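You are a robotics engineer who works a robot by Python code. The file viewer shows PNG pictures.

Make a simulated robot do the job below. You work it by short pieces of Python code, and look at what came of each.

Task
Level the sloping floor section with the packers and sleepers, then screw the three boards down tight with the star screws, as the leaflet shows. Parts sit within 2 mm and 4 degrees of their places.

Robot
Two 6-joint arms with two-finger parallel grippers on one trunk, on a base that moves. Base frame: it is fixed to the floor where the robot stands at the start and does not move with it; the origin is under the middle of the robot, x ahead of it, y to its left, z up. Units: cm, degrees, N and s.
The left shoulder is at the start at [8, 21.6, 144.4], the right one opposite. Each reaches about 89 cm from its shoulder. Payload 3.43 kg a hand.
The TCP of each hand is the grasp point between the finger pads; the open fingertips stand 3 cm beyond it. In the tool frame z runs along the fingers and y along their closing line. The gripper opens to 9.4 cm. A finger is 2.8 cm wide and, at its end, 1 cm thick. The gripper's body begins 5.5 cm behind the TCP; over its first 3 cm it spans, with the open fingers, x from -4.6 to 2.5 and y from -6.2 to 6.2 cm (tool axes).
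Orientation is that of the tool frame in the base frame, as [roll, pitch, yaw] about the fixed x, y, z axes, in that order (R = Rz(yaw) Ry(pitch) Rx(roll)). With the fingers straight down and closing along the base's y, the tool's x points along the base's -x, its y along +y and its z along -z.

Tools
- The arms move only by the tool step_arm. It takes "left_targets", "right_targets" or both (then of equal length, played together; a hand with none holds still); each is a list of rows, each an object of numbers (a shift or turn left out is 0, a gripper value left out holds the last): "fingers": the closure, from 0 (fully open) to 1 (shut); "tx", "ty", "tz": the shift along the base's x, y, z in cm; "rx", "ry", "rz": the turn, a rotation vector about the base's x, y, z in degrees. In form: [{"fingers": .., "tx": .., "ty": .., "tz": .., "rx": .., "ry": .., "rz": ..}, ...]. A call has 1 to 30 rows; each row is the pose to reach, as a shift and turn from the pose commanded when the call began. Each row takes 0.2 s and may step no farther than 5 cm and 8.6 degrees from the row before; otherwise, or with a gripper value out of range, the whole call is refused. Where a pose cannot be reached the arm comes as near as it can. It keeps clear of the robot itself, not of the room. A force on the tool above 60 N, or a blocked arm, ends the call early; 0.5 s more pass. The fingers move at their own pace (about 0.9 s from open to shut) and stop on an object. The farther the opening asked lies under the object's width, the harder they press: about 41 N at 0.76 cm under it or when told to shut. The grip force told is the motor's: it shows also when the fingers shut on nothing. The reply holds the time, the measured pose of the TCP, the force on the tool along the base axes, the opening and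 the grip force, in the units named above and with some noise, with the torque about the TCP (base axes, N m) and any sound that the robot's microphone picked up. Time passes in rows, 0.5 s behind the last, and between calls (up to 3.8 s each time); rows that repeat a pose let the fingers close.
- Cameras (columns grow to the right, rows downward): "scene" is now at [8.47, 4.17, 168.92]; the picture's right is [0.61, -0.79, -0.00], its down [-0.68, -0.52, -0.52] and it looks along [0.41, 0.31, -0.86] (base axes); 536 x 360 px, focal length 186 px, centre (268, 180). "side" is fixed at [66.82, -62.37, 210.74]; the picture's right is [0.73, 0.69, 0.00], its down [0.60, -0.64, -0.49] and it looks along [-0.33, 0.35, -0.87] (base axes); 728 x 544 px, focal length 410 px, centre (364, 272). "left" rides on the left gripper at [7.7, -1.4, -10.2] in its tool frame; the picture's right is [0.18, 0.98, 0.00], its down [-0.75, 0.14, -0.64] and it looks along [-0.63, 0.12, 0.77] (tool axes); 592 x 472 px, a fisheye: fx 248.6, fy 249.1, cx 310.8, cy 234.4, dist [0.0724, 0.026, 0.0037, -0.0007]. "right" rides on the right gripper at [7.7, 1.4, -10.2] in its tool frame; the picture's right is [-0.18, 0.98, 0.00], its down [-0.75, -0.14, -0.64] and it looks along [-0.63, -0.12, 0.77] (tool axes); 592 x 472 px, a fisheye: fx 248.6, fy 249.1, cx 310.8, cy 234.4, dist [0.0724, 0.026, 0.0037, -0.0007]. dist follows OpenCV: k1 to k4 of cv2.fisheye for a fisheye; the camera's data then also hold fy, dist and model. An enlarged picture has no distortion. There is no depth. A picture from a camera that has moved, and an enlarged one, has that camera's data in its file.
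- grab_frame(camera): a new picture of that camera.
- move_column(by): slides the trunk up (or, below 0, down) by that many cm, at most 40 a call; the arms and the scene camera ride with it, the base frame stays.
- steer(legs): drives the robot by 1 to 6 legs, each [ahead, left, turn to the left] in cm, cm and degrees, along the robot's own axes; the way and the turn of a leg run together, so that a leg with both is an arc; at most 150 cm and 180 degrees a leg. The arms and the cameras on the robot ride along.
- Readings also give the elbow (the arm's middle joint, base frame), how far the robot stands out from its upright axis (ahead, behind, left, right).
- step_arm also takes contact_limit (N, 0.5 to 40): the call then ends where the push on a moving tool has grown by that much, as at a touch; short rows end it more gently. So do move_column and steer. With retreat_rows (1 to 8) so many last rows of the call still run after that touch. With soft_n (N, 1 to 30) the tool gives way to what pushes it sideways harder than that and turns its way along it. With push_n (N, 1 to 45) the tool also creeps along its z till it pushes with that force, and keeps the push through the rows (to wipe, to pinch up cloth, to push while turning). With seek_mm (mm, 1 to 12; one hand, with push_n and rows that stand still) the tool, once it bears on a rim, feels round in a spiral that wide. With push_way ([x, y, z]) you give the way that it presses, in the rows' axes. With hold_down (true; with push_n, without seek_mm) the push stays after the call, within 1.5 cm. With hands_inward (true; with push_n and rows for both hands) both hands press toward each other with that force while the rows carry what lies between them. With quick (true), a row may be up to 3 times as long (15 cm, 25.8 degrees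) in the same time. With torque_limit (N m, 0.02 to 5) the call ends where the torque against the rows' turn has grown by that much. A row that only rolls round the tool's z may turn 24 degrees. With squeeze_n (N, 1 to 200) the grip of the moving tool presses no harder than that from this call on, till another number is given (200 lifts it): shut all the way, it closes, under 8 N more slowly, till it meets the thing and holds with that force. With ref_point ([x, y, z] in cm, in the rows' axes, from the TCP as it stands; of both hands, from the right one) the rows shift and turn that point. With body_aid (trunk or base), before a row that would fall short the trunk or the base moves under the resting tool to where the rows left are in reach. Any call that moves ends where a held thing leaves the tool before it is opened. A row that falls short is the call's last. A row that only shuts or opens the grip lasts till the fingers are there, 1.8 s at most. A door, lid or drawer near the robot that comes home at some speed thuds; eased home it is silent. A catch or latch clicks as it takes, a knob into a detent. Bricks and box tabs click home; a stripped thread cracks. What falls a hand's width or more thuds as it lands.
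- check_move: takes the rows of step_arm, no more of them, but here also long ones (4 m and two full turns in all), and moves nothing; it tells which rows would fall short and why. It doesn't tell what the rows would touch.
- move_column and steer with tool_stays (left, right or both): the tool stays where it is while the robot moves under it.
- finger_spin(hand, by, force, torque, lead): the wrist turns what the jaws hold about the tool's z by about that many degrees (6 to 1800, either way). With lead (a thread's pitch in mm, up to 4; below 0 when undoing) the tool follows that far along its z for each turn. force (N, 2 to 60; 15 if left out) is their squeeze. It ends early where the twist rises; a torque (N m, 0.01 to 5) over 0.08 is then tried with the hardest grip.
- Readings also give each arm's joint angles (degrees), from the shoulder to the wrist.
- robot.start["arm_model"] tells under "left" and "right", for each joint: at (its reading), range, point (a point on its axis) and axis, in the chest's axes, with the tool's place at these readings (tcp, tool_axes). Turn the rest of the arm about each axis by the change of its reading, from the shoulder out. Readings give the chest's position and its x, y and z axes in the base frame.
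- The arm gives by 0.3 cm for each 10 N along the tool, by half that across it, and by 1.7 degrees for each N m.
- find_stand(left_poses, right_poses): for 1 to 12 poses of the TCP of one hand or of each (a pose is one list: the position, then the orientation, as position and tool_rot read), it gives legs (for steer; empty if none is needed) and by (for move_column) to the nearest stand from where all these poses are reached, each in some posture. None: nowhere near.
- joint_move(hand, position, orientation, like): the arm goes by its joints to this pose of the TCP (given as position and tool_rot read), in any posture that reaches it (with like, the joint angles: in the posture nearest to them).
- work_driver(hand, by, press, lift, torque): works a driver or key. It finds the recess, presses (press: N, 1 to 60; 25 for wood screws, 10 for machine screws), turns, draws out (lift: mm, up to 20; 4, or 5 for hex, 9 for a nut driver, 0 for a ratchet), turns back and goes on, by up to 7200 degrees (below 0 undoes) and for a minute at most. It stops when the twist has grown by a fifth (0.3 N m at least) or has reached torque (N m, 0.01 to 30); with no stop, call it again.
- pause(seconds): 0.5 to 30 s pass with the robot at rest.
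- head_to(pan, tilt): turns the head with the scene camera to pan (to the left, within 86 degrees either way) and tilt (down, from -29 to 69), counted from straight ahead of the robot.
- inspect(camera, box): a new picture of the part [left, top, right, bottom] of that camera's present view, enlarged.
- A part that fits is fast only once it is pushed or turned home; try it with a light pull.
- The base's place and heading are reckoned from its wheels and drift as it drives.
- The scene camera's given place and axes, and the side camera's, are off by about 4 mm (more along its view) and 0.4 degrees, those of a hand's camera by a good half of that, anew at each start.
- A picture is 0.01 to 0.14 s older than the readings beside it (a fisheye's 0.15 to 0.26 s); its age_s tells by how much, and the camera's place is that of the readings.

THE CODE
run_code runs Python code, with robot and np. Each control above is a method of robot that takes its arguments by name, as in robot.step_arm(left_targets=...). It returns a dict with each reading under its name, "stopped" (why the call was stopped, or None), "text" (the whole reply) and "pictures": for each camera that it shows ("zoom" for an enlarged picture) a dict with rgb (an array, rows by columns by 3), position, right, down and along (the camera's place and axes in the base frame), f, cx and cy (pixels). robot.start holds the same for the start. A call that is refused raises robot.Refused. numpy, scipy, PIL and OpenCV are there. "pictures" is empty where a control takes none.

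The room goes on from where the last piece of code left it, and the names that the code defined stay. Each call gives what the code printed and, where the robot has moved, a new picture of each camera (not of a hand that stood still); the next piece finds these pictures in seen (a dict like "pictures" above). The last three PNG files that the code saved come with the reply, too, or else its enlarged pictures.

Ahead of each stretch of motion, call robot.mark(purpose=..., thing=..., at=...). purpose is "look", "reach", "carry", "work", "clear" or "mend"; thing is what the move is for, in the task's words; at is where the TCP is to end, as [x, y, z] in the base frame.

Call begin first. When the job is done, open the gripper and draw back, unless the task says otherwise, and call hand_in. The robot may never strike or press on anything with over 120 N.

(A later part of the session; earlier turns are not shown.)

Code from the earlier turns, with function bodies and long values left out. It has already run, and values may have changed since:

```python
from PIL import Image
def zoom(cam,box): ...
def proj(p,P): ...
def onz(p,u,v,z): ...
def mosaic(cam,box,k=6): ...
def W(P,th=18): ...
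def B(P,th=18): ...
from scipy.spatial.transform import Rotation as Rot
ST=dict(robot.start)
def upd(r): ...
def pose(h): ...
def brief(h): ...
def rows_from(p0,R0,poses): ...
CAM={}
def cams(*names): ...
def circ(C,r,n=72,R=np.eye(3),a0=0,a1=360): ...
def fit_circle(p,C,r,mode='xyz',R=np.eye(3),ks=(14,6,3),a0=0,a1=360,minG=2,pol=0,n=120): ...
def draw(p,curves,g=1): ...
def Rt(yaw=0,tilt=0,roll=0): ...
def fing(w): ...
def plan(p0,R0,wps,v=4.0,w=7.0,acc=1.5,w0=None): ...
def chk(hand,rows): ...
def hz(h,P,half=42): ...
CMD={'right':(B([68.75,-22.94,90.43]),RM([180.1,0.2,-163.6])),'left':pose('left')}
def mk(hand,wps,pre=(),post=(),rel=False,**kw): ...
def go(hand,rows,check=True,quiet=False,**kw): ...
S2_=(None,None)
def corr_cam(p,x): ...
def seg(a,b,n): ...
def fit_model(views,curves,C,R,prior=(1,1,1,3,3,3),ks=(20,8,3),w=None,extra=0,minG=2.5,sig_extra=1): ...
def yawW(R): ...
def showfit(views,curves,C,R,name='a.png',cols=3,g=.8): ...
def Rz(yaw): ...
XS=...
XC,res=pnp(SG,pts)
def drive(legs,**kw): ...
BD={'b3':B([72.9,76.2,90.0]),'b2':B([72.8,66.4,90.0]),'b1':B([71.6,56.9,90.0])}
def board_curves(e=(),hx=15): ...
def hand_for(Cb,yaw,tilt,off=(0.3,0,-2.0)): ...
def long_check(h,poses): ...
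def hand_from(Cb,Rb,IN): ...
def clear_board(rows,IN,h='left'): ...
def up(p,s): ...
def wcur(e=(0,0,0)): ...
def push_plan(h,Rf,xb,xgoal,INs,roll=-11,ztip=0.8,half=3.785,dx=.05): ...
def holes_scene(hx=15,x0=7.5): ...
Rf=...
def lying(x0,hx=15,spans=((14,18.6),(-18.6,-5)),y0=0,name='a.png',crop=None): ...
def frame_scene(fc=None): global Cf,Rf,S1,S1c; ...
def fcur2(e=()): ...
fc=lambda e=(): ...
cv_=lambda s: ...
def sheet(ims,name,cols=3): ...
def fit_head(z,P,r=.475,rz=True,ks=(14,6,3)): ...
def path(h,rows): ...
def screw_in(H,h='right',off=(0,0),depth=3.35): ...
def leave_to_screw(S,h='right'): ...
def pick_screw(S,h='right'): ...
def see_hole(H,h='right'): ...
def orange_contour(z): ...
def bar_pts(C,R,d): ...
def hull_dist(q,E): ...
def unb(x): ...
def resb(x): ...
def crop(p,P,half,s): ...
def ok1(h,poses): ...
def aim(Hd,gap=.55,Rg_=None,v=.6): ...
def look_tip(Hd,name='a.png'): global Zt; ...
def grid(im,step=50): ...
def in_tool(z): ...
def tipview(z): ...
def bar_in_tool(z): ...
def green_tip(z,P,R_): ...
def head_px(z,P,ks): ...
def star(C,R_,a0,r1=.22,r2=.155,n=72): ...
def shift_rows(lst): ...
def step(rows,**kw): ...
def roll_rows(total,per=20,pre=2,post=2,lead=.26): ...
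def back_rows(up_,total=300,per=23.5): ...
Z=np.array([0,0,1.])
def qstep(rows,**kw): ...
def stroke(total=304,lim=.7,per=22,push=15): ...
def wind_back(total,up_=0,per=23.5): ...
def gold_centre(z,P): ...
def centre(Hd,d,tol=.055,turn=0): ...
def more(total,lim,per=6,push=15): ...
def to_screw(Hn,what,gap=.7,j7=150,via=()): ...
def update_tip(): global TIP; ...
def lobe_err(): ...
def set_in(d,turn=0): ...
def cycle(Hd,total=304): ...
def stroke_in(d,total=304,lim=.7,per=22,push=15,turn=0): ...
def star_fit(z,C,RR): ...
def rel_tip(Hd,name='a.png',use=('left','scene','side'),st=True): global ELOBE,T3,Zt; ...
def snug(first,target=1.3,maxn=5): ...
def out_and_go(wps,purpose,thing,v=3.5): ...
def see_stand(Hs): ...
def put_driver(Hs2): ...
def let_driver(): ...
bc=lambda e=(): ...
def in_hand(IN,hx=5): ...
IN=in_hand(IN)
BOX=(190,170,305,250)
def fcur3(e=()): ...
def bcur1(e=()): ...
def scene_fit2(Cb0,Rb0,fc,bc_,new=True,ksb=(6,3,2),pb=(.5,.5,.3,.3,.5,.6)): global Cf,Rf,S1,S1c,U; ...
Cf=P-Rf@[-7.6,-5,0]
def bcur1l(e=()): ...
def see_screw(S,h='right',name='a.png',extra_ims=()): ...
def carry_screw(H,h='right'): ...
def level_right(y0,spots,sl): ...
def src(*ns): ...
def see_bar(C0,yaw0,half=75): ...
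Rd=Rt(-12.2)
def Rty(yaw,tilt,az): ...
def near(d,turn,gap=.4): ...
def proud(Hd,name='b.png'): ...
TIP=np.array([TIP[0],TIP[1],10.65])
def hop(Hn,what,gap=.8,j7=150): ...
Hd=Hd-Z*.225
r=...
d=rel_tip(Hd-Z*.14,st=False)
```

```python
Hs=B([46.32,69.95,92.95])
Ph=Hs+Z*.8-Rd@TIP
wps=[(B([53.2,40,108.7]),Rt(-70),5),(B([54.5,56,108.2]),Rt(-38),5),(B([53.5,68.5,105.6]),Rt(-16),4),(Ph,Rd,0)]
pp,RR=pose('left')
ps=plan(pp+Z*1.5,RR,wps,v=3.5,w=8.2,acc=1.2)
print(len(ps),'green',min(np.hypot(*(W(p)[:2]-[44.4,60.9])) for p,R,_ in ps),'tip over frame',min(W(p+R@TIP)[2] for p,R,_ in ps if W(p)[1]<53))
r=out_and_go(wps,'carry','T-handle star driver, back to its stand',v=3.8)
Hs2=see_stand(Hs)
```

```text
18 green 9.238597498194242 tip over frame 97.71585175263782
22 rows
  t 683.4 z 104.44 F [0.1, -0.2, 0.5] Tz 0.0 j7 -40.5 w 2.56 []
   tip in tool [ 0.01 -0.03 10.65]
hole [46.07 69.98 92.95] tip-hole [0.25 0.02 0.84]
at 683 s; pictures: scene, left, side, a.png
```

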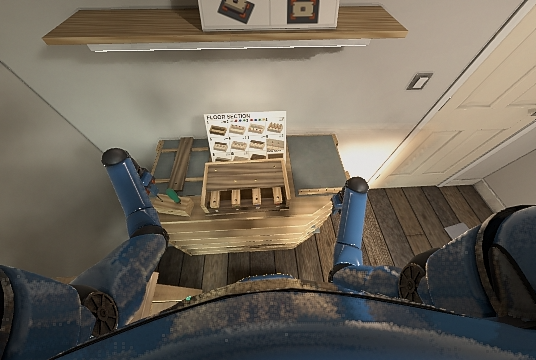

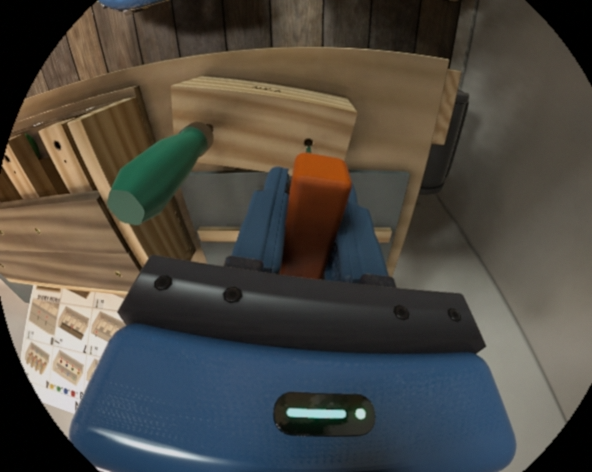

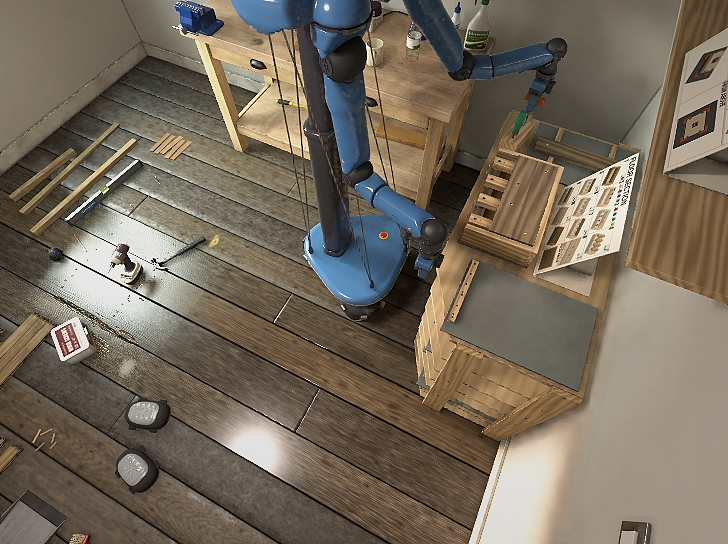

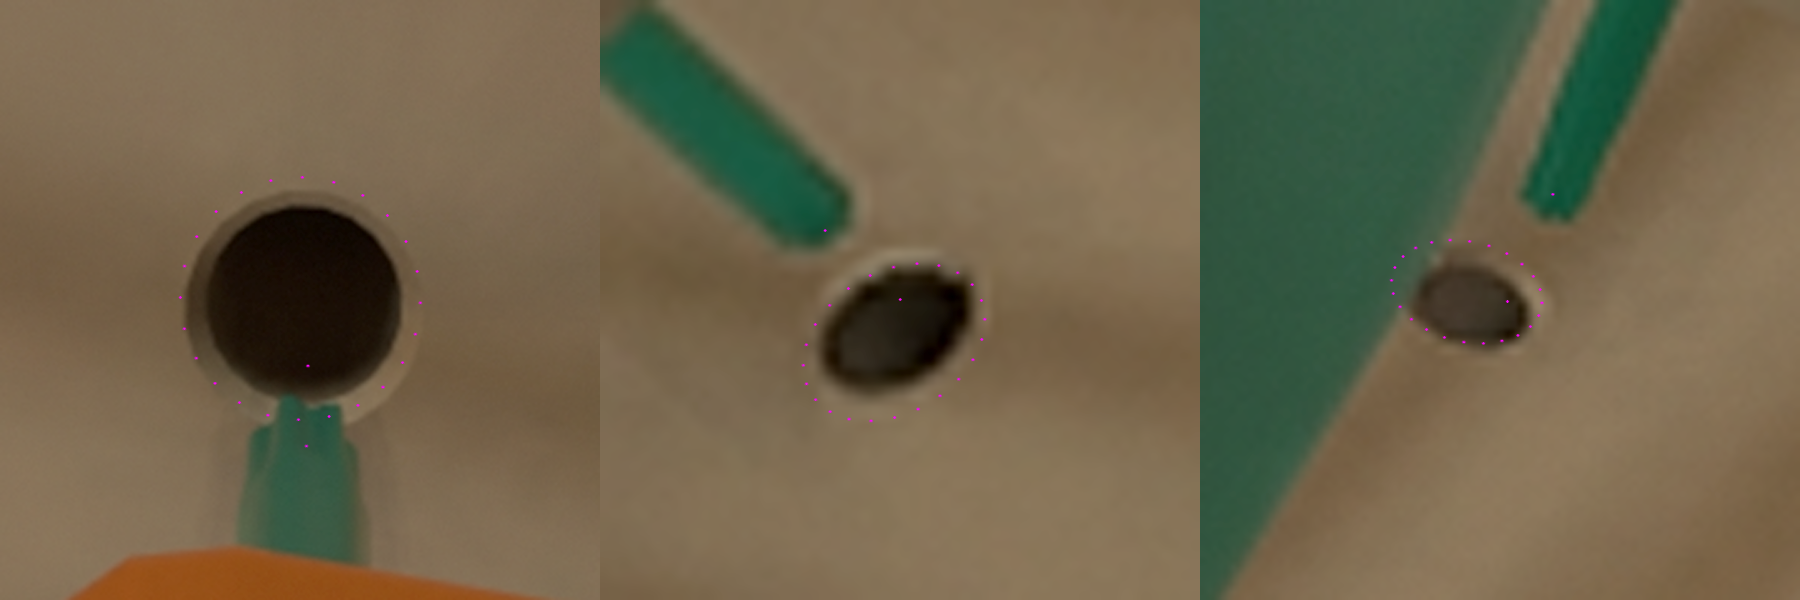

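```python
Hs2=Hs2+B([.04,0,0])
r=put_driver(Hs2); brief('left')
```

```text
t 687.0 z 97.28 F [0.3, 0.0, 0.5] Tz -0.02 j7 -40.7 w 2.56 []
depth 6.319972460754258
left t 687.0 W [46.1  69.97 97.28] rot [180.0, 0.2, -174.3] F [0.3, 0.0, 0.5] T [0.0, 0.0, -0.02] w 2.56 gf 41.3 stop None
at 687 s; pictures: scene, left, side
```

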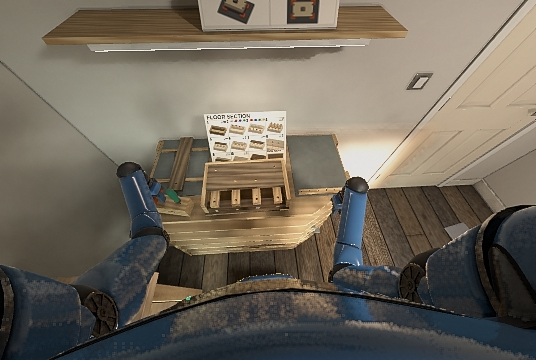

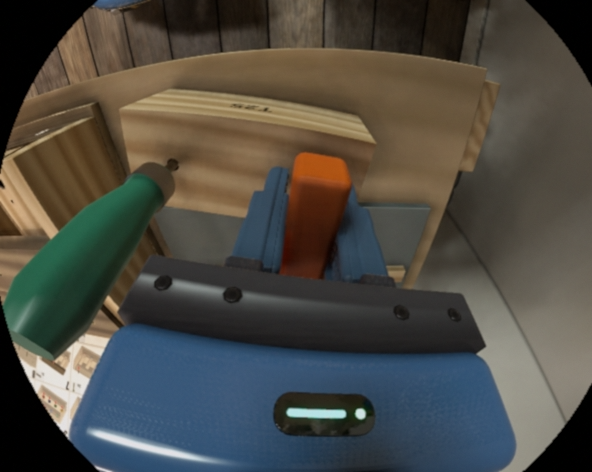

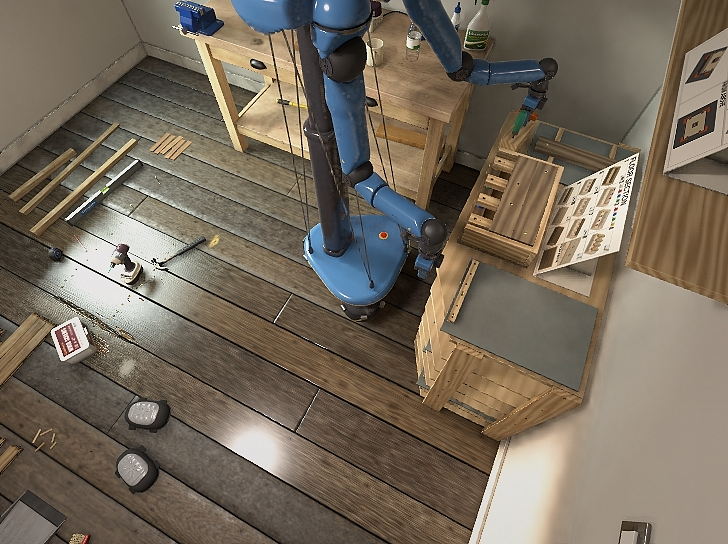

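```python
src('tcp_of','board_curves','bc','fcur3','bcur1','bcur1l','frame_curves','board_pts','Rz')
print(BD['b2'] if not isinstance(BD['b2'],tuple) else (W(BD['b2'][0]),BD['b2'][1]))
print(BOX); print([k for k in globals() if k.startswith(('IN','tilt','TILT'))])
print('IN',IN[0],Rot.from_matrix(IN[1]).as_euler('xyz',degrees=True))
```

```text
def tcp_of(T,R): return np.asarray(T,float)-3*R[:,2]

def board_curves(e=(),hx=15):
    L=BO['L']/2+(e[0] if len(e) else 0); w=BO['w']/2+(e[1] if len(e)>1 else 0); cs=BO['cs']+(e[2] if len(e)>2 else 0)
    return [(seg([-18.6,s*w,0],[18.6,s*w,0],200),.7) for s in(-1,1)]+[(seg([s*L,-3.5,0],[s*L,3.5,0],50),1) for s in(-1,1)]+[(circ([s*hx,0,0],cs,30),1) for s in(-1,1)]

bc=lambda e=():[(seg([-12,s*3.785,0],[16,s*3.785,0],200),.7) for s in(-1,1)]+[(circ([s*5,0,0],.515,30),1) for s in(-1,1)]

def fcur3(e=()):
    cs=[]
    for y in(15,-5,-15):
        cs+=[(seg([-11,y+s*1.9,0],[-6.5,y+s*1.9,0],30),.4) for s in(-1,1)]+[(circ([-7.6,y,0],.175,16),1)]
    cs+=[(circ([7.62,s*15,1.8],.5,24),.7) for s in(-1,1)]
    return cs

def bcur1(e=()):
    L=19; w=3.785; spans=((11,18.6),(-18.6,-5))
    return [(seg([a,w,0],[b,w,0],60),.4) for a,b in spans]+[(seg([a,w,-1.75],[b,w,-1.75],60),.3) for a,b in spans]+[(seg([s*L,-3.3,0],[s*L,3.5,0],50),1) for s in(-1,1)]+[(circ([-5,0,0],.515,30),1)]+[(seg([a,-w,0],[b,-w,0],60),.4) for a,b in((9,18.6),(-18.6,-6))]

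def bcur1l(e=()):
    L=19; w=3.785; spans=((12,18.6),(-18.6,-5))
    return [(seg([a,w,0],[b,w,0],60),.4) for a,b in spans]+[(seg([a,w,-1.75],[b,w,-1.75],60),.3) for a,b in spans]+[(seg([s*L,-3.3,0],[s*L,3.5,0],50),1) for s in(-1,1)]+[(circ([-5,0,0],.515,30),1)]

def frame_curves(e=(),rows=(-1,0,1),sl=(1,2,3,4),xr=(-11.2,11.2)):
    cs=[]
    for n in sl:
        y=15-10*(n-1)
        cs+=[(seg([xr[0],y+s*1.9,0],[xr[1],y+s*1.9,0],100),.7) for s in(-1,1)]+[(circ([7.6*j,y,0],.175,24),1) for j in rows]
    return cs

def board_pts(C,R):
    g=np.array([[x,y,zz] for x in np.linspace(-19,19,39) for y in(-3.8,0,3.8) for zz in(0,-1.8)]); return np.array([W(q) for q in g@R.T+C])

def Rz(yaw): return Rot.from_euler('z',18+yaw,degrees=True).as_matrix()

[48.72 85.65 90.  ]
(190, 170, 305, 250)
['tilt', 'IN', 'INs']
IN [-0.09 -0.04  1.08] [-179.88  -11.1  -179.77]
at 687 s; pictures: none, as the robot has not moved
```

```python
CMD['left']=pose('left')
Cb2=BD['b2'].copy(); Cfin=Cf+Rf@[-9.3,0,1.8]
def ok_(poses,sh):
    t=long_check('left',[(p-B([sh[0],sh[1],sh[2]]),R) for p,R in poses]); return 'ok' if 'every row' in t else t[:150]
for sh in((14.3,0,0),(14.3,4,0),(14.3,7,0),(14.3,0,-3),(14.3,4,-3),(14.3,7,-3)):
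    for tl in(8,11,14,17,20,23):
        off=(1.1*np.tan(np.radians(tl)),0,-1.9)
        p,R=hand_for(Cb2,-1.7,tl,off)
        a=ok_([(p+Z*6,R),(p,R)],sh)
        if a=='ok':
            p2,R2=hand_for(Cfin,89.65,tl,off)
            b=ok_([(p+Z*10.8,R),(p2+Z*3,R2),(p2,R2)],sh)
            print(sh,tl,'pick ok; place:',b); break
    else: print(sh,'none')
cams('scene','side'); sc_=corr_cam(CAM['scene'],XC); sd_=corr_cam(CAM['side'],XS)
z=corr_cam(zoom('side',[440,140,570,275]),XS); Image.fromarray(z['rgb']).save('a.png')
z2=corr_cam(zoom('scene',[190,150,300,225]),XC); Image.fromarray(z2['rgb']).save('b.png')
```

```text
(14.3, 0, 0) 20 pick ok; place: left hand would fall short: row 2 (row 2: joint 5 at its end (1 is at the shoulder); short by 3.2 cm and 6.0 degrees; another posture of the arm reach
(14.3, 4, 0) 14 pick ok; place: left hand would fall short: row 2 (row 2: joint 5 at its end (1 is at the shoulder); short by 1.7 cm and 3.0 degrees; another posture of the arm reach
(14.3, 7, 0) 11 pick ok; place: ok
(14.3, 0, -3) 14 pick ok; place: left hand would fall short: row 2, 3 (row 2: joint 5 at its end (1 is at the shoulder); short by 7.7 cm and 14.0 degrees; no clear posture reaches the
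(14.3, 4, -3) 8 pick ok; place: left hand would fall short: row 2 (row 2: joint 5 at its end (1 is at the shoulder); short by 8.4 cm and 16.0 degrees; another posture of the arm reac
(14.3, 7, -3) 8 pick ok; place: left hand would fall short: row 2 (row 2: joint 5 at its end (1 is at the shoulder); short by 8.5 cm and 16.0 degrees; another posture of the arm reac
at 687 s; pictures: scene, side, a.png, b.png
```

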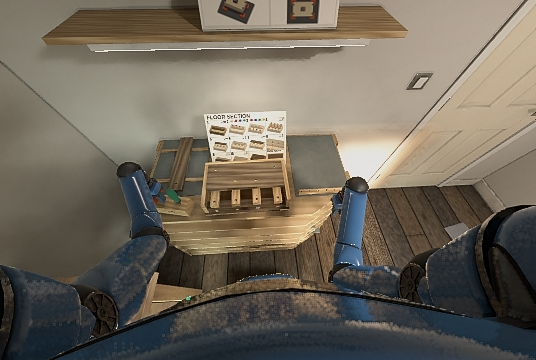

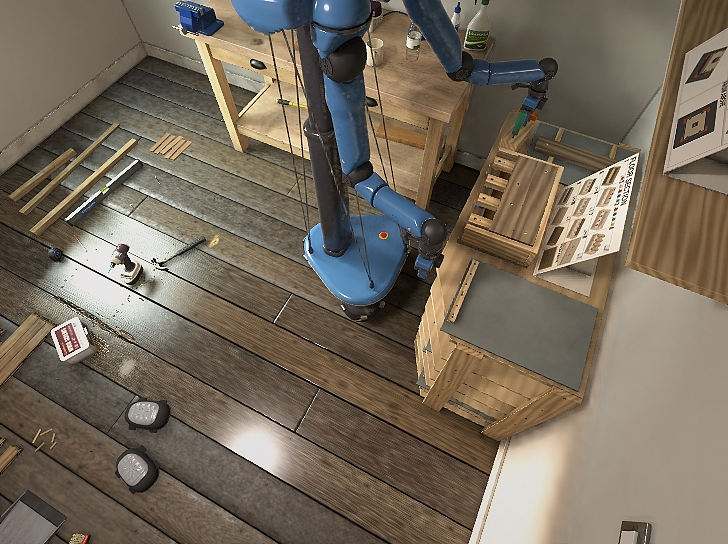

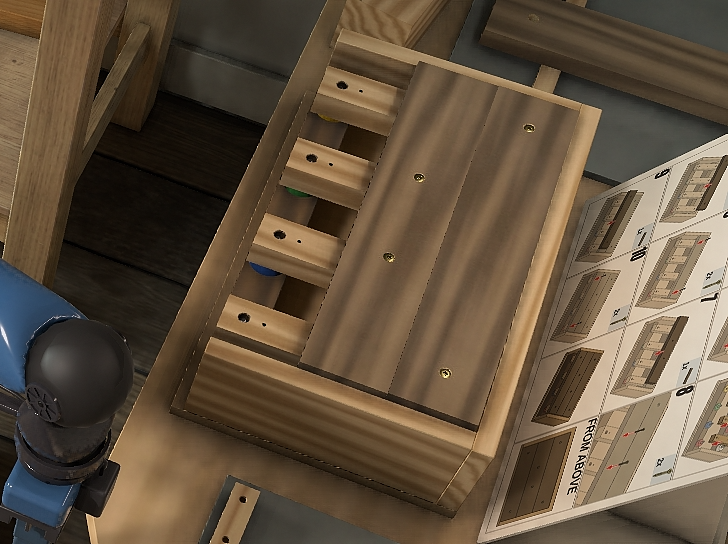

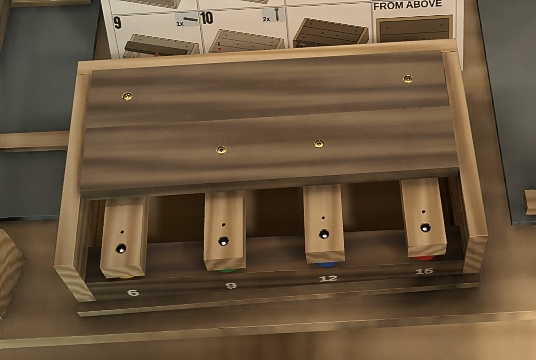

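```python
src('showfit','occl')
for nm,(u,v) in dict(skirt1=(445,170),benchleg=(419,213),benchleg_l=(243,176),base_left=(372,216),base_front=(407,255)).items():
    print(nm,W(onz(sd_,u,v,0 if not nm.startswith('base') else 25)))
z=corr_cam(zoom('side',[300,130,500,330]),XS); Image.fromarray(z['rgb']).save('a.png')
sh=(14.3,7,0); tl=11; off=(1.1*np.tan(np.radians(tl)),0,-1.9)
def carry_wps(IN,Cb,Cend,Rend):
    w=W(Cb); e=W(Cend)
    L=[(B([w[0],w[1],94.0]),Rz(-1.7),2),(B([w[0]-.3,w[1]-1.0,100.3]),Rz(3),3),(B([66,55.5,100.8]),Rz(36),6),(B([57.5,41,100.6]),Rz(70),6),(B([49,30.5,100.0]),Rend,3),(Cend,Rend,0)]
    return [(*hand_from(C,R,IN),b) for C,R,b in L]
p,R=hand_for(Cb2,-1.7,tl,off); IN0=(R.T@(Cb2-p),R.T@Rz(-1.7))
Rend=Rf@Rot.from_euler('z',90,degrees=True).as_matrix()
wps=carry_wps(IN0,Cb2,Cf+Rf@[-9.3,0,4.6],Rend)
ps=plan(p,R,wps,v=3.6,w=7,acc=1.0); print(len(ps))
print(ok_([(p+Z*6,R),(p,R)]+[(a,b) for a,b,_ in ps][:28],sh))
print(np.round(clear_board(rows_from(*CMD['left'],ps),IN0),1))
```

```text
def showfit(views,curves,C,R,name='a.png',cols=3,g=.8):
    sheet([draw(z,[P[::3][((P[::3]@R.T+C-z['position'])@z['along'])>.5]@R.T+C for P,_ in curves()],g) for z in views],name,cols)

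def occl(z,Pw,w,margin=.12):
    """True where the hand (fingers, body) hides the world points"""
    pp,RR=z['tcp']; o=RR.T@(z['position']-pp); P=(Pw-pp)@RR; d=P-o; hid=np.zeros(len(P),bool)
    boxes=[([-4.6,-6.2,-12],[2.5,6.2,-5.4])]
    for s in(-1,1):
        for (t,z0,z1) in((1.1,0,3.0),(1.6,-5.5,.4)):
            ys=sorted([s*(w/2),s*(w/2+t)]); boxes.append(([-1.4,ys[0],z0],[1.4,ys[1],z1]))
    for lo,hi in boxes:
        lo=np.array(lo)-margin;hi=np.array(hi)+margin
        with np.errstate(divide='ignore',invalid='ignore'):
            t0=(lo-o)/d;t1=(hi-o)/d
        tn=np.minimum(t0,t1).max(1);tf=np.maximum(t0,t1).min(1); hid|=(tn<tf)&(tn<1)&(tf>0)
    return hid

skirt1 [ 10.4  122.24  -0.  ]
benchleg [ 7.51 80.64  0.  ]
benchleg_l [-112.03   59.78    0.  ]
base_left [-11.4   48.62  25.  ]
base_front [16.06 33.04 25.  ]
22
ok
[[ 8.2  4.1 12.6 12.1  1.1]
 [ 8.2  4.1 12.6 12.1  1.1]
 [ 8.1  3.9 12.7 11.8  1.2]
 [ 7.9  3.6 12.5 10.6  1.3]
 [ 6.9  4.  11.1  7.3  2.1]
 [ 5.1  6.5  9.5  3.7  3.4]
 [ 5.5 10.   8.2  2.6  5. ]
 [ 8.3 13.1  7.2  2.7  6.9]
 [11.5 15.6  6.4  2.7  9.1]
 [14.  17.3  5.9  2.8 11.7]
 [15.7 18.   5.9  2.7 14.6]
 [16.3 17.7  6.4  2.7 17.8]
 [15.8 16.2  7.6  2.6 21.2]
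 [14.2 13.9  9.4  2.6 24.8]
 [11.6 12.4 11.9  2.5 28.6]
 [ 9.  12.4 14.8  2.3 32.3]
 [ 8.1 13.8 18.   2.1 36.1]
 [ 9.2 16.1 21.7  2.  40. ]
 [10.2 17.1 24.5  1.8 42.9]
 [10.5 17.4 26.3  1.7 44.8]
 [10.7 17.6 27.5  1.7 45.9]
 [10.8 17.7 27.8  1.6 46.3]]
at 687 s; pictures: scene, side, a.png
```

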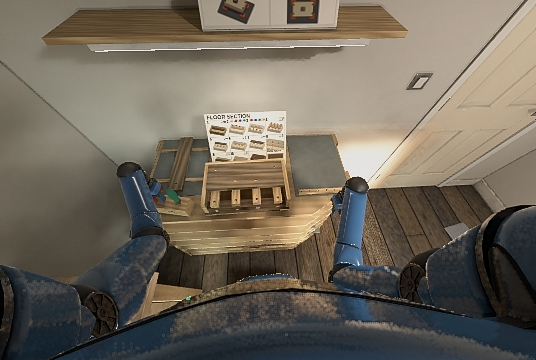

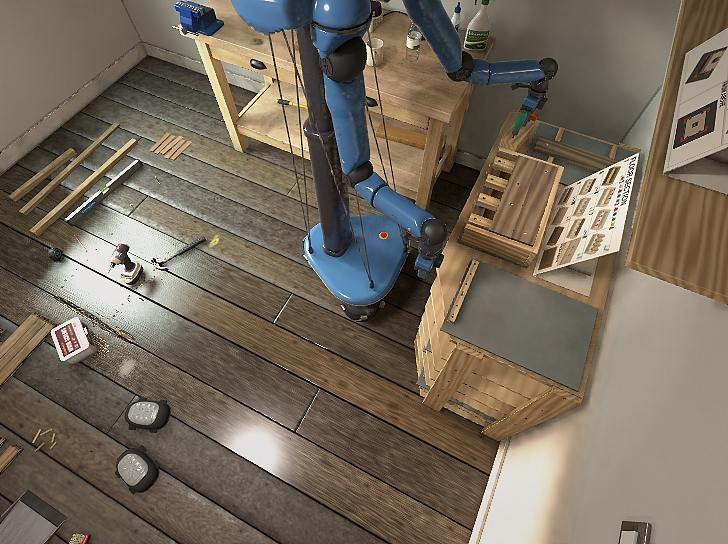

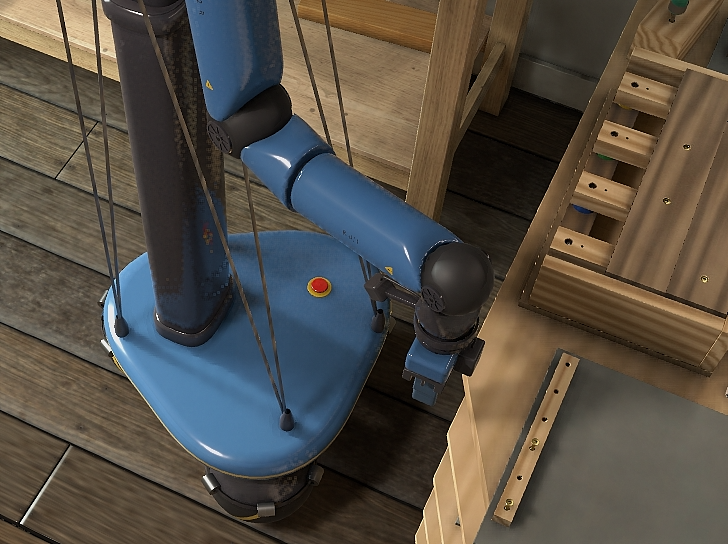

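```python
pp,RR=pose('left'); CMD['left']=(pp,RR)
Pg,Rgb=hand_for(Cb2,-1.7,tl,off)
Ppre=B([W(Pg)[0]-14.3-.3,W(Pg)[1]-7,103.3])
robot.mark(purpose='clear',thing='T-handle star driver',at=(pp+Z*6.6).tolist())
go('left',[dict(fingers=fing(4.6))],quiet=True)
wps=[(pp+Z*7.0,RR,1.0),(B([52.5,68.2,104.4]),Rt(-8,5),3,4.6),(Ppre,Rgb,0,9.4)]
rows=mk('left',wps,v=3.2,acc=1.2)
for p_,R_ in path('left',rows): print(W(p_),W(p_+R_@[7.7,-1.4,-10.2]))
robot.mark(purpose='reach',thing='front board',at=Pg.tolist())
go('left',rows)
drive([[14.2,7,0]])
upd(robot.pause(seconds=1.0))
for h in('left','right'): CMD[h]=pose(h); brief(h)
```

```text
[46.1  69.97 98.02] [ 38.24  70.25 108.2 ]
[46.1  69.97 99.83] [ 38.24  70.25 110.  ]
[ 46.1   69.97 102.65] [ 38.24  70.25 112.83]
[ 47.61  69.55 104.31] [ 39.55  69.73 114.33]
[ 50.33  68.76 104.35] [ 41.92  68.74 114.08]
[ 52.72  67.3  104.27] [ 43.99  67.03 113.7 ]
[ 54.41  65.06 104.01] [ 45.4   64.54 113.17]
[ 55.87  62.65 103.71] [ 46.63  61.89 112.61]
[ 56.97  60.85 103.48] [ 47.55  59.89 112.18]
[ 57.62  59.77 103.35] [ 48.11  58.69 111.93]
[ 57.84  59.41 103.3 ] [ 48.3   58.29 111.84]
left t 690.7 W [ 57.78  59.34 103.31] rot [-179.6, 11.0, -163.7] F [0.2, -0.3, -0.5] T [-0.02, -0.02, -0.02] w 9.4 gf 0.1 stop None
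   err [-0.06 -0.07  0.01] [-0.39  0.01 -0.08]
left t 693.1 W [ 71.66  66.48 103.16] rot [-179.6, 10.9, -163.7] F [-0.2, 0.3, 0.9] T [-0.04, -0.06, 0.04] w 9.4 gf 0.0 stop None
right t 693.1 W [47.4  -5.2  95.57] rot [180.0, 0.0, -164.1] F [0.3, -0.5, -0.5] T [-0.02, 0.02, 0.0] w 1.8 gf 0.1 stop None
base [ 6.01 30.37] 17.8 chest [  5.95  30.52 150.51]
left t 694.1 W [ 71.51  66.39 103.27] rot [-179.6, 11.0, -163.7] F [0.4, -0.1, -0.1] T [-0.02, -0.02, -0.04] w 9.4 gf 0.0 stop None
right t 694.1 W [47.37 -5.36 95.58] rot [180.0, 0.0, -164.1] F [-0.2, -0.3, 0.0] T [-0.01, -0.02, 0.02] w 1.8 gf 0.1 stop None
at 694 s; pictures: scene, right, left, side
```

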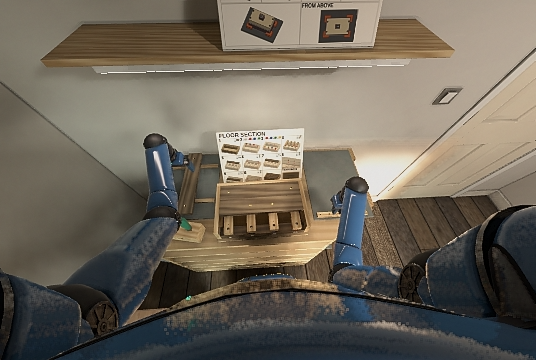

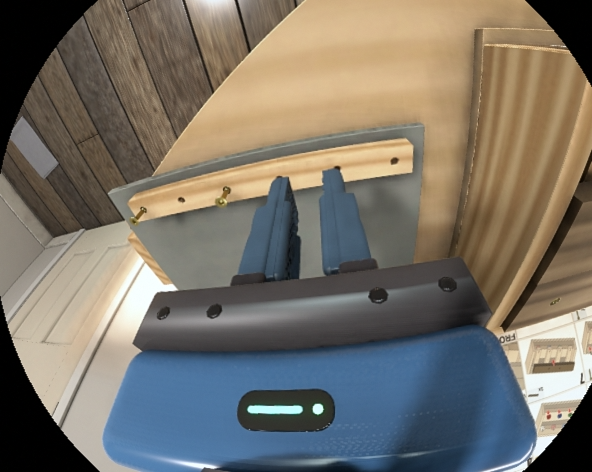

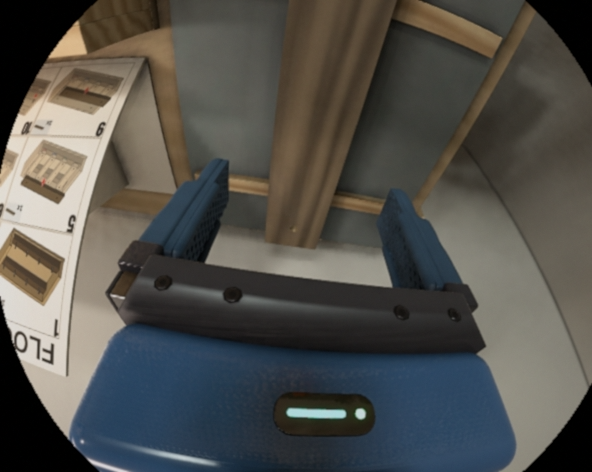

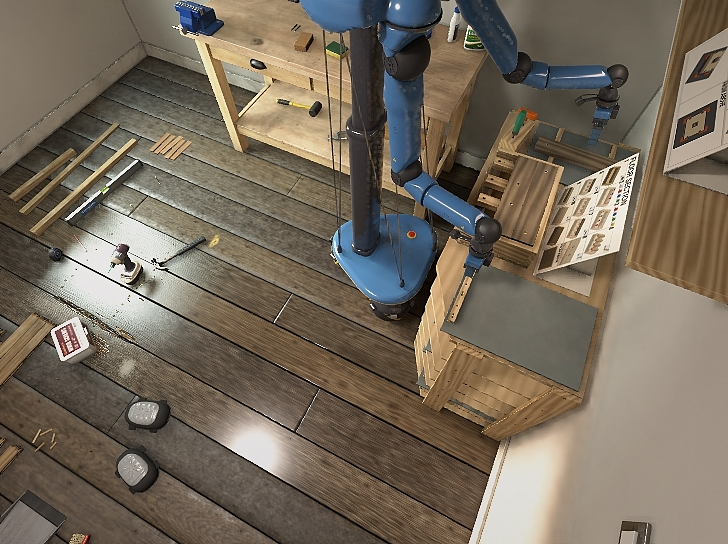

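```python
Rb2=Rz(-1.7)
V=[hz('left',Cb2+Rb2@[x,0,0],hf) for x,hf in((16,40),(2,70),(-8,80))]
Cb2n,Rb2n,e,q=fit_model(V,board_curves,Cb2,Rb2,prior=(1,1,.15,.2,.2,2),ks=(20,8,3),w=9.4)
print(W(Cb2n),yawW(Rb2n),np.degrees(W(Rb2n[:,2])[:2]),q)
showfit(V,board_curves,Cb2n,Rb2n,'b.png')
cams('scene'); sc_=corr_cam(CAM['scene'],XC)
q_=proj(sc_,np.array([Cf+Rf@[x,y,z_] for x in(-14,12) for y in(-21,21) for z_ in(0,5)])); print(q_.min(0),q_.max(0))
BOX=(205,168,320,248)
def fcur4(e=()):
    cs=[]
    for y in(15,5,-5,-15):
        cs+=[(seg([-11,y+s*1.9,0],[-6.5,y+s*1.9,0],30),.4) for s in(-1,1)]+[(circ([-7.6,y,0],.175,16),1)]
    cs+=[(circ([7.62,s*15,1.8],.5,24),.7) for s in(-1,1)]+[(circ([0,s*5,1.8],.5,24),.7) for s in(-1,1)]
    return cs
S1=mosaic('scene',list(BOX)); S1c=corr_cam(S1,XC)
Cf,Rf,e,q=fit_model([S1c],fcur4,Cf,Rf,prior=(.8,.8,.1,.02,.02,.8),ks=(10,6,4,3)); print('frame',W(Cf),round(yawW(Rf),2),q)
U=up(S1c,2.6); Image.fromarray(draw(U,[P[::2]@Rf.T+Cf for P,_ in fcur4()],.8)).save('a.png')
```

```text
[72.9  66.53 89.96] -1.627220373480623 [-0.08 -0.03] (0.08, 498, 520)
[210.44 175.91] [314.85 240.72]
frame [52.05 29.43 95.05] -0.52 (0.25, 334, 377)
at 694 s; pictures: b.png, a.png
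```

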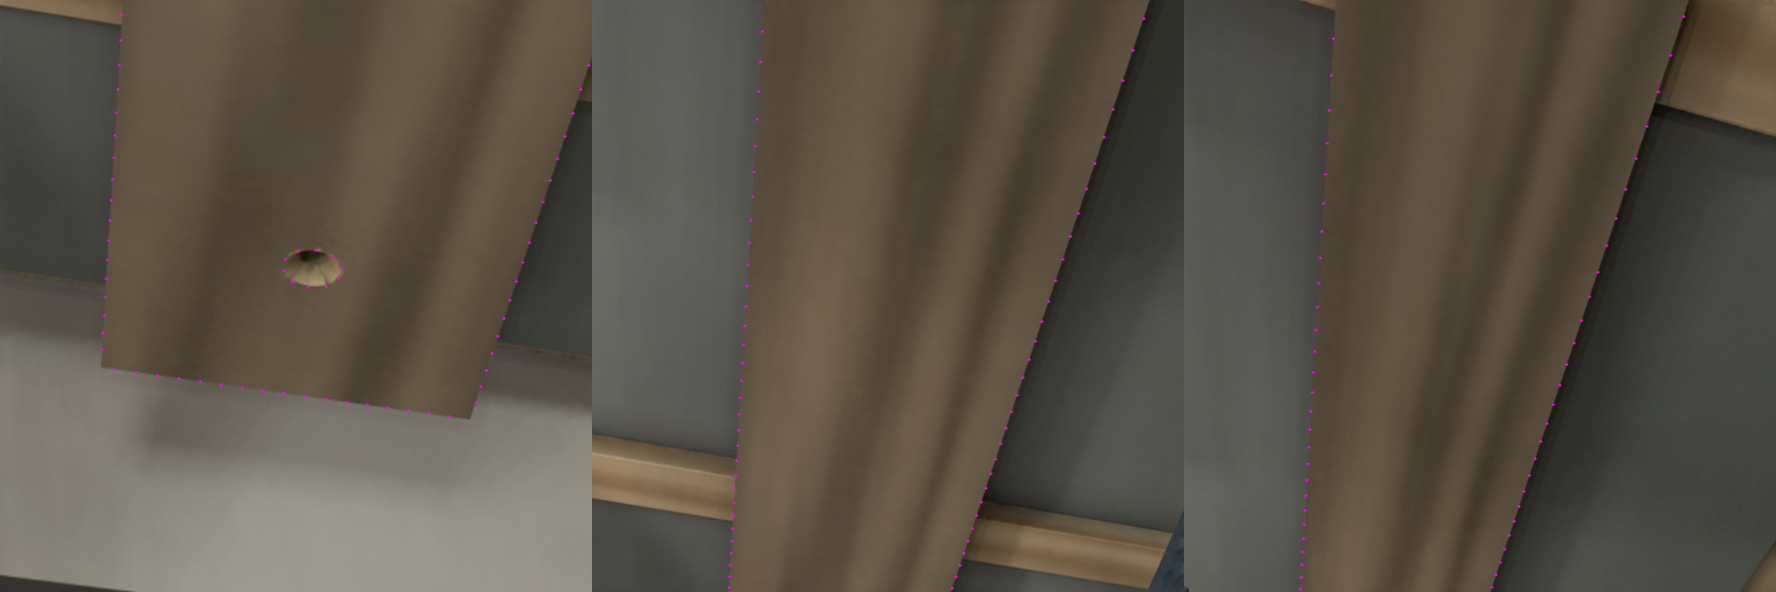

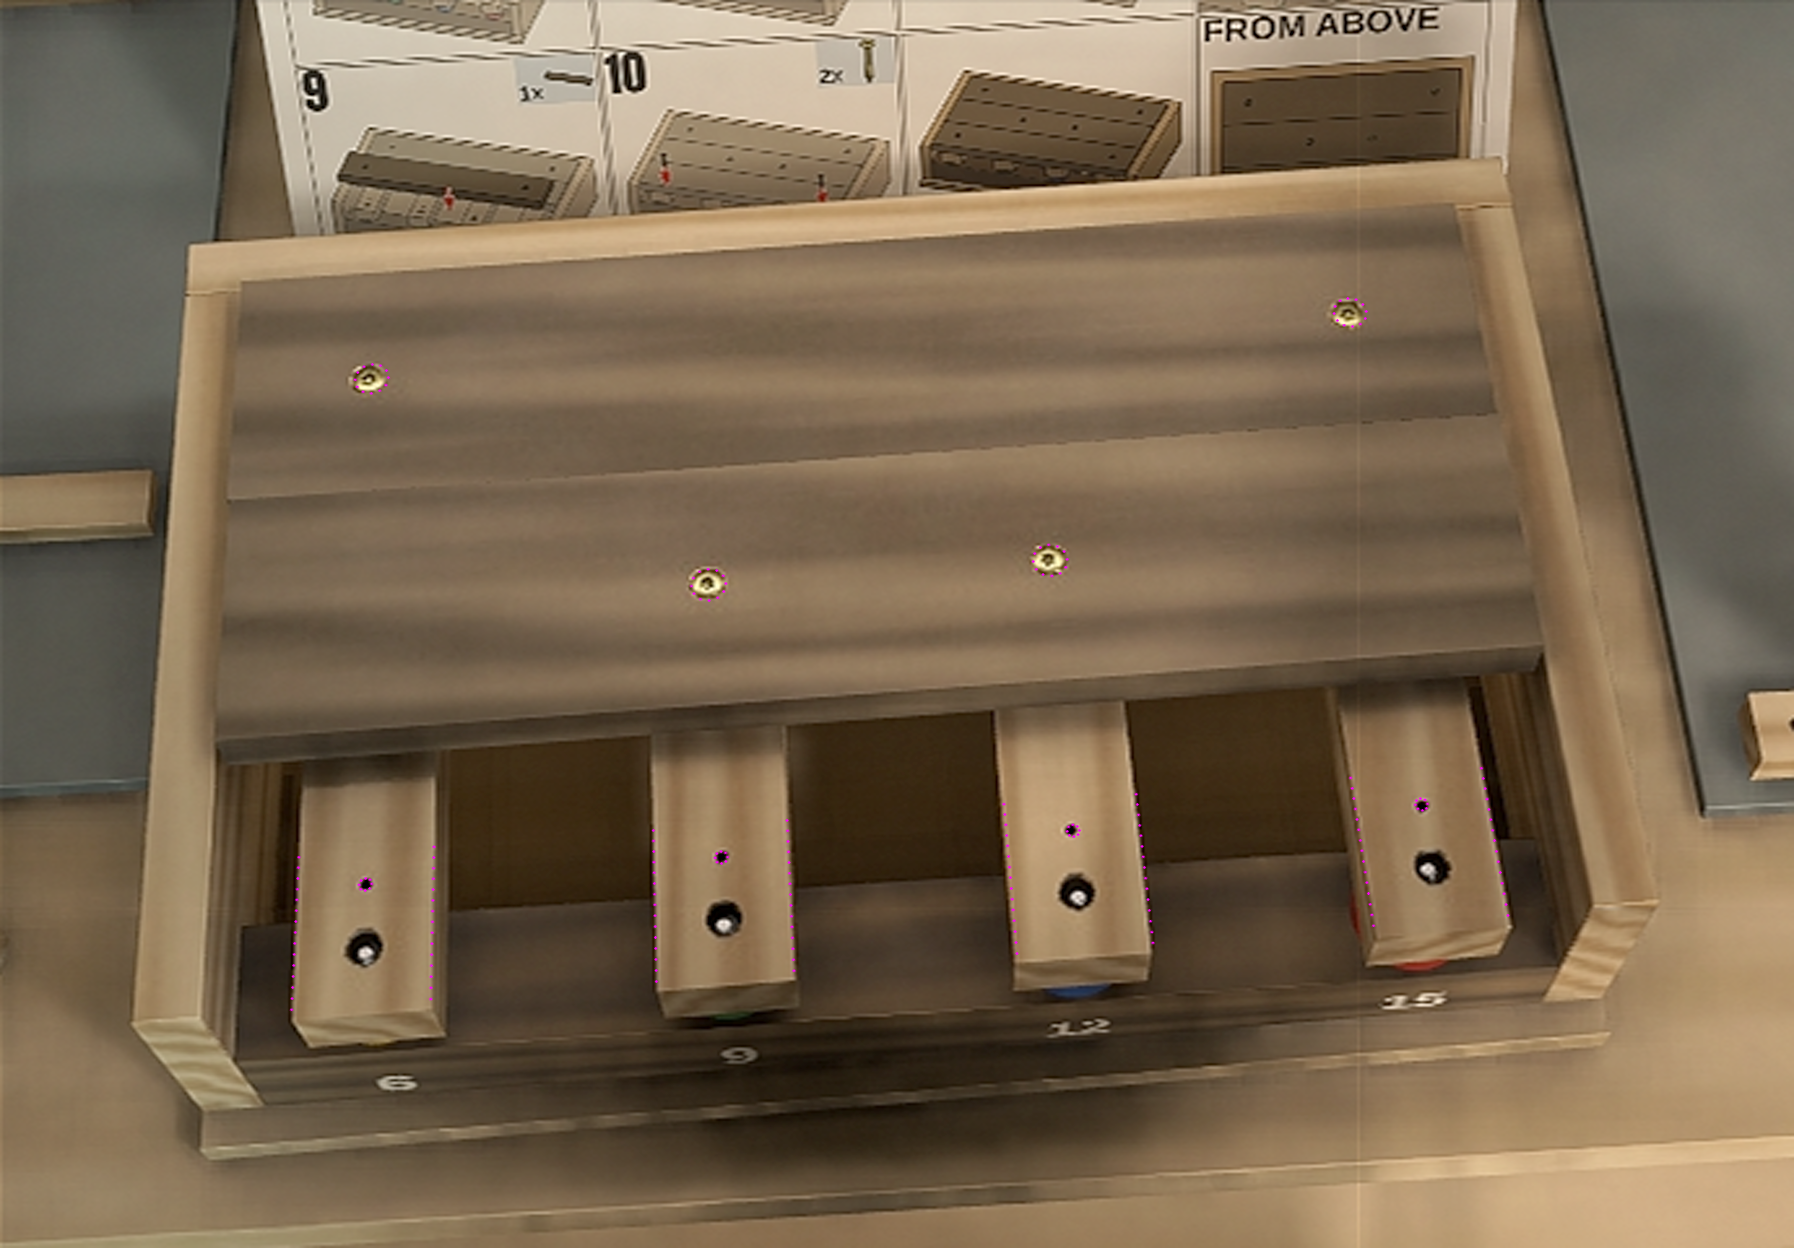

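```python
FH=[]
for x,y,z_,r_ in[(7.62,15,1.8,.5),(7.62,-15,1.8,.5),(0,5,1.8,.5),(0,-5,1.8,.5)]+[(-7.6,y,0,.175) for y in(15,5,-5,-15)]:
    C,_,q=fit_circle(S1c,Cf+Rf@[x,y,z_],r_,mode='xy',ks=(3,2,2)); L=Rf.T@(C-Cf); print(np.round(L,3),q); FH.append(L)
Pg,Rgb=hand_for(Cb2n,yawW(Rb2n),tl,off)
pp,RR=pose('left')
rows=mk('left',[(Pg+Z*5,Rgb,2),(Pg,Rgb)],v=2.5,acc=1.0,post=S2_)
print(W(Pg),chk('left',rows))
robot.mark(purpose='reach',thing='front board',at=Pg.tolist())
r=go('left',mk('left',[(Pg+Z*5,Rgb,2),(Pg,Rgb)],v=2.5,acc=1.0,post=S2_),contact_limit=8)
```

```text
[ 7.69 15.06  1.8 ] (0.19, 92)
[  7.59 -14.92   1.8 ] (0.36, 103)
[-0.02  5.18  1.8 ] (0.35, 41)
[-0.08 -4.84  1.8 ] (0.24, 44)
[-7.61 15.   -0.  ] (0.48, 116)
[-7.57  5.    0.  ] (0.4, 120)
[-7.55 -4.91  0.  ] (0.41, 113)
[ -7.64 -15.    -0.  ] (0.4, 120)
[72.54 66.54 91.01] left hand would fall short: row 7, 8, 9, 10 (row 7: the arm is stretched; short by 0.9 cm and 0.0 degrees; the last pose is in reach with the trunk moved by -15.0 cm; with body_aid the robot looks for a place from which the rows are in reach)
Traceback (most recent call last):
  File "code228", line 9, in <module>
    r=go('left',mk('left',[(Pg+Z*5,Rgb,2),(Pg,Rgb)],v=2.5,acc=1.0,post=S2_),contact_limit=8)
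  File "code32", line 18, in go
    if 'every row is in reach' not in t: raise RuntimeError(t)
                                         ^^^^^^^^^^^^^^^^^^^^^
RuntimeError: left hand would fall short: row 7, 8, 9, 10 (row 7: the arm is stretched; short by 0.9 cm and 0.0 degrees; the last pose is in reach with the trunk moved by -15.0 cm; with body_aid the robot looks for a place from which the rows are in reach)
at 694 s; pictures: scene, side
```

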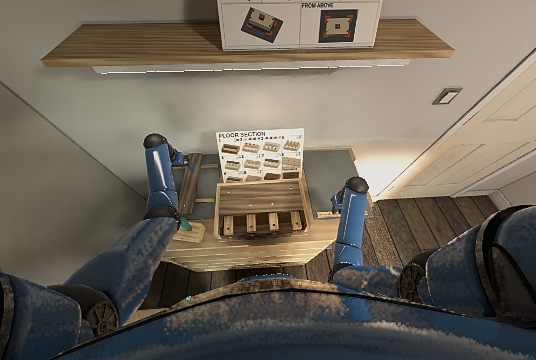

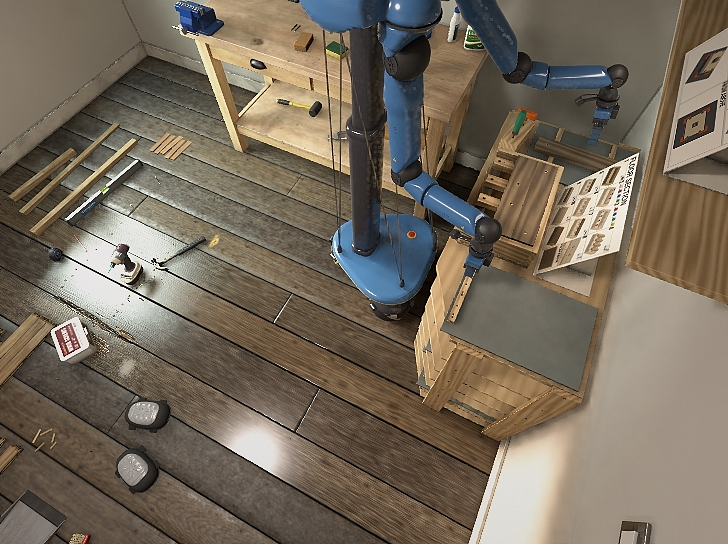

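```python
Rend=Rf@Rot.from_euler('z',90,degrees=True).as_matrix()
for tl_,dx in((12,0),(13,0),(14,0),(15,0),(12,-.6),(13,-.6),(12,-1.0),(13,-1.0)):
    off_=(1.1*np.tan(np.radians(tl_))+dx,0,-1.9)
    p,R=hand_for(Cb2n,yawW(Rb2n),tl_,off_); I_=(R.T@(Cb2n-p),R.T@Rb2n)
    a=ok_([(p+Z*6,R),(p-Z*.3,R)],(0,0,0))
    out=[]
    for h_ in(4.6,4.0,3.4):
        p2,R2=hand_from(Cf+Rf@[-9.3,0,h_],Rend,I_)
        out.append(ok_([(p2,R2)],(0,0,0))[:80])
    print(tl_,dx,a[:90],'|',out)
```

```text
12 0 left hand would fall short: row 2 (row 2: the arm is stretched; short by 1.0 cm and 0.0 de | ['ok', 'ok', 'ok']
13 0 left hand would fall short: row 2 (row 2: the arm is stretched; short by 0.6 cm and 0.0 de | ['ok', 'ok', 'ok']
14 0 ok | ['ok', 'ok', 'ok']
15 0 ok | ['left hand would fall short: row 1 (row 1: joint 5 at its end (1 is at the should', 'ok', 'ok']
12 -0.6 ok | ['ok', 'ok', 'ok']
13 -0.6 ok | ['ok', 'ok', 'ok']
12 -1.0 ok | ['ok', 'ok', 'ok']
13 -1.0 ok | ['ok', 'ok', 'ok']
at 694 s; pictures: scene, side
```

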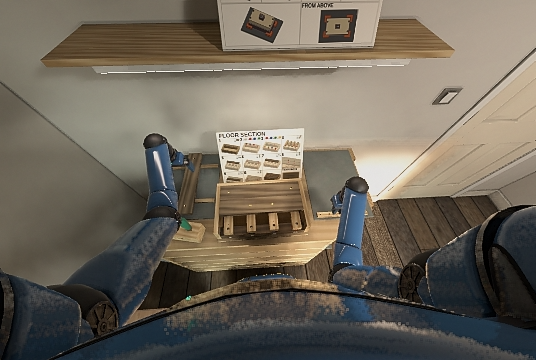

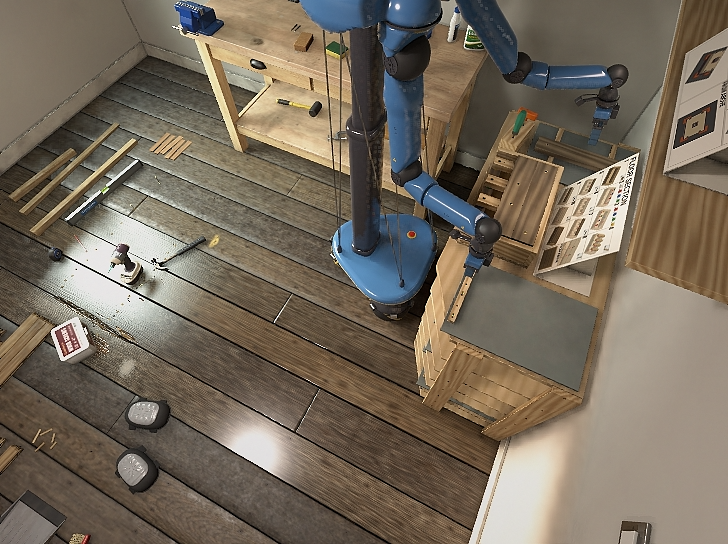

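```python
tl=13.5; off=(1.1*np.tan(np.radians(tl))-.35,0,-1.9)
Pg,Rgb=hand_for(Cb2n,yawW(Rb2n),tl,off)
robot.mark(purpose='reach',thing='front board',at=Pg.tolist())
r=go('left',mk('left',[(Pg+Z*5,Rgb,2),(Pg,Rgb)],v=2.5,acc=1.0,post=(None,)),contact_limit=8)
assert not r['stopped']
r=go('left',[dict(fingers=1.0),dict()],squeeze_n=200)
pp,RR=pose('left')
V=[hz('left',Cb2n+Rb2n@[x,0,0],hf) for x,hf in((16,40),(6,70),(-3,80))]
Cb3,Rb3,e,q=fit_model(V,board_curves,Cb2n,Rb2n,prior=(.3,.3,.15,.3,.3,1),ks=(10,6,3),w=ST['left_grip_width'])
print(W(Cb3),yawW(Rb3),np.degrees(W(Rb3[:,2])[:2]),q); showfit(V,board_curves,Cb3,Rb3,'b.png')
IN=(RR.T@(Cb3-pp),RR.T@Rb3); print(IN[0],Rot.from_matrix(IN[1]).as_euler('xyz',degrees=True))
```

```text
left t 699.6 W [72.27 66.55 90.88] rot [-180.0, 13.4, -163.9] F [-0.7, -0.3, -0.2] T [-0.02, 0.02, 0.0] w 9.4 gf 0.1 stop None
   err [ 0.16 -0.   -0.1 ] [ 0.    0.1  -0.27]
left t 700.9 W [72.06 66.53 91.01] rot [-180.0, 13.4, -163.9] F [-0.5, 0.0, 1.2] T [0.02, 0.18, 0.08] w 7.5 gf 40.8 stop None
   err [-0.06 -0.03  0.03] [ 0.    0.1  -0.27]
[72.9  66.47 89.94] -1.7736929311838177 [-0.11 -0.03] (0.09, 92, 92)
[-0.57 -0.03  1.24] [-179.94  -13.29  179.87]
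at 701 s; pictures: scene, left, side, b.png
```

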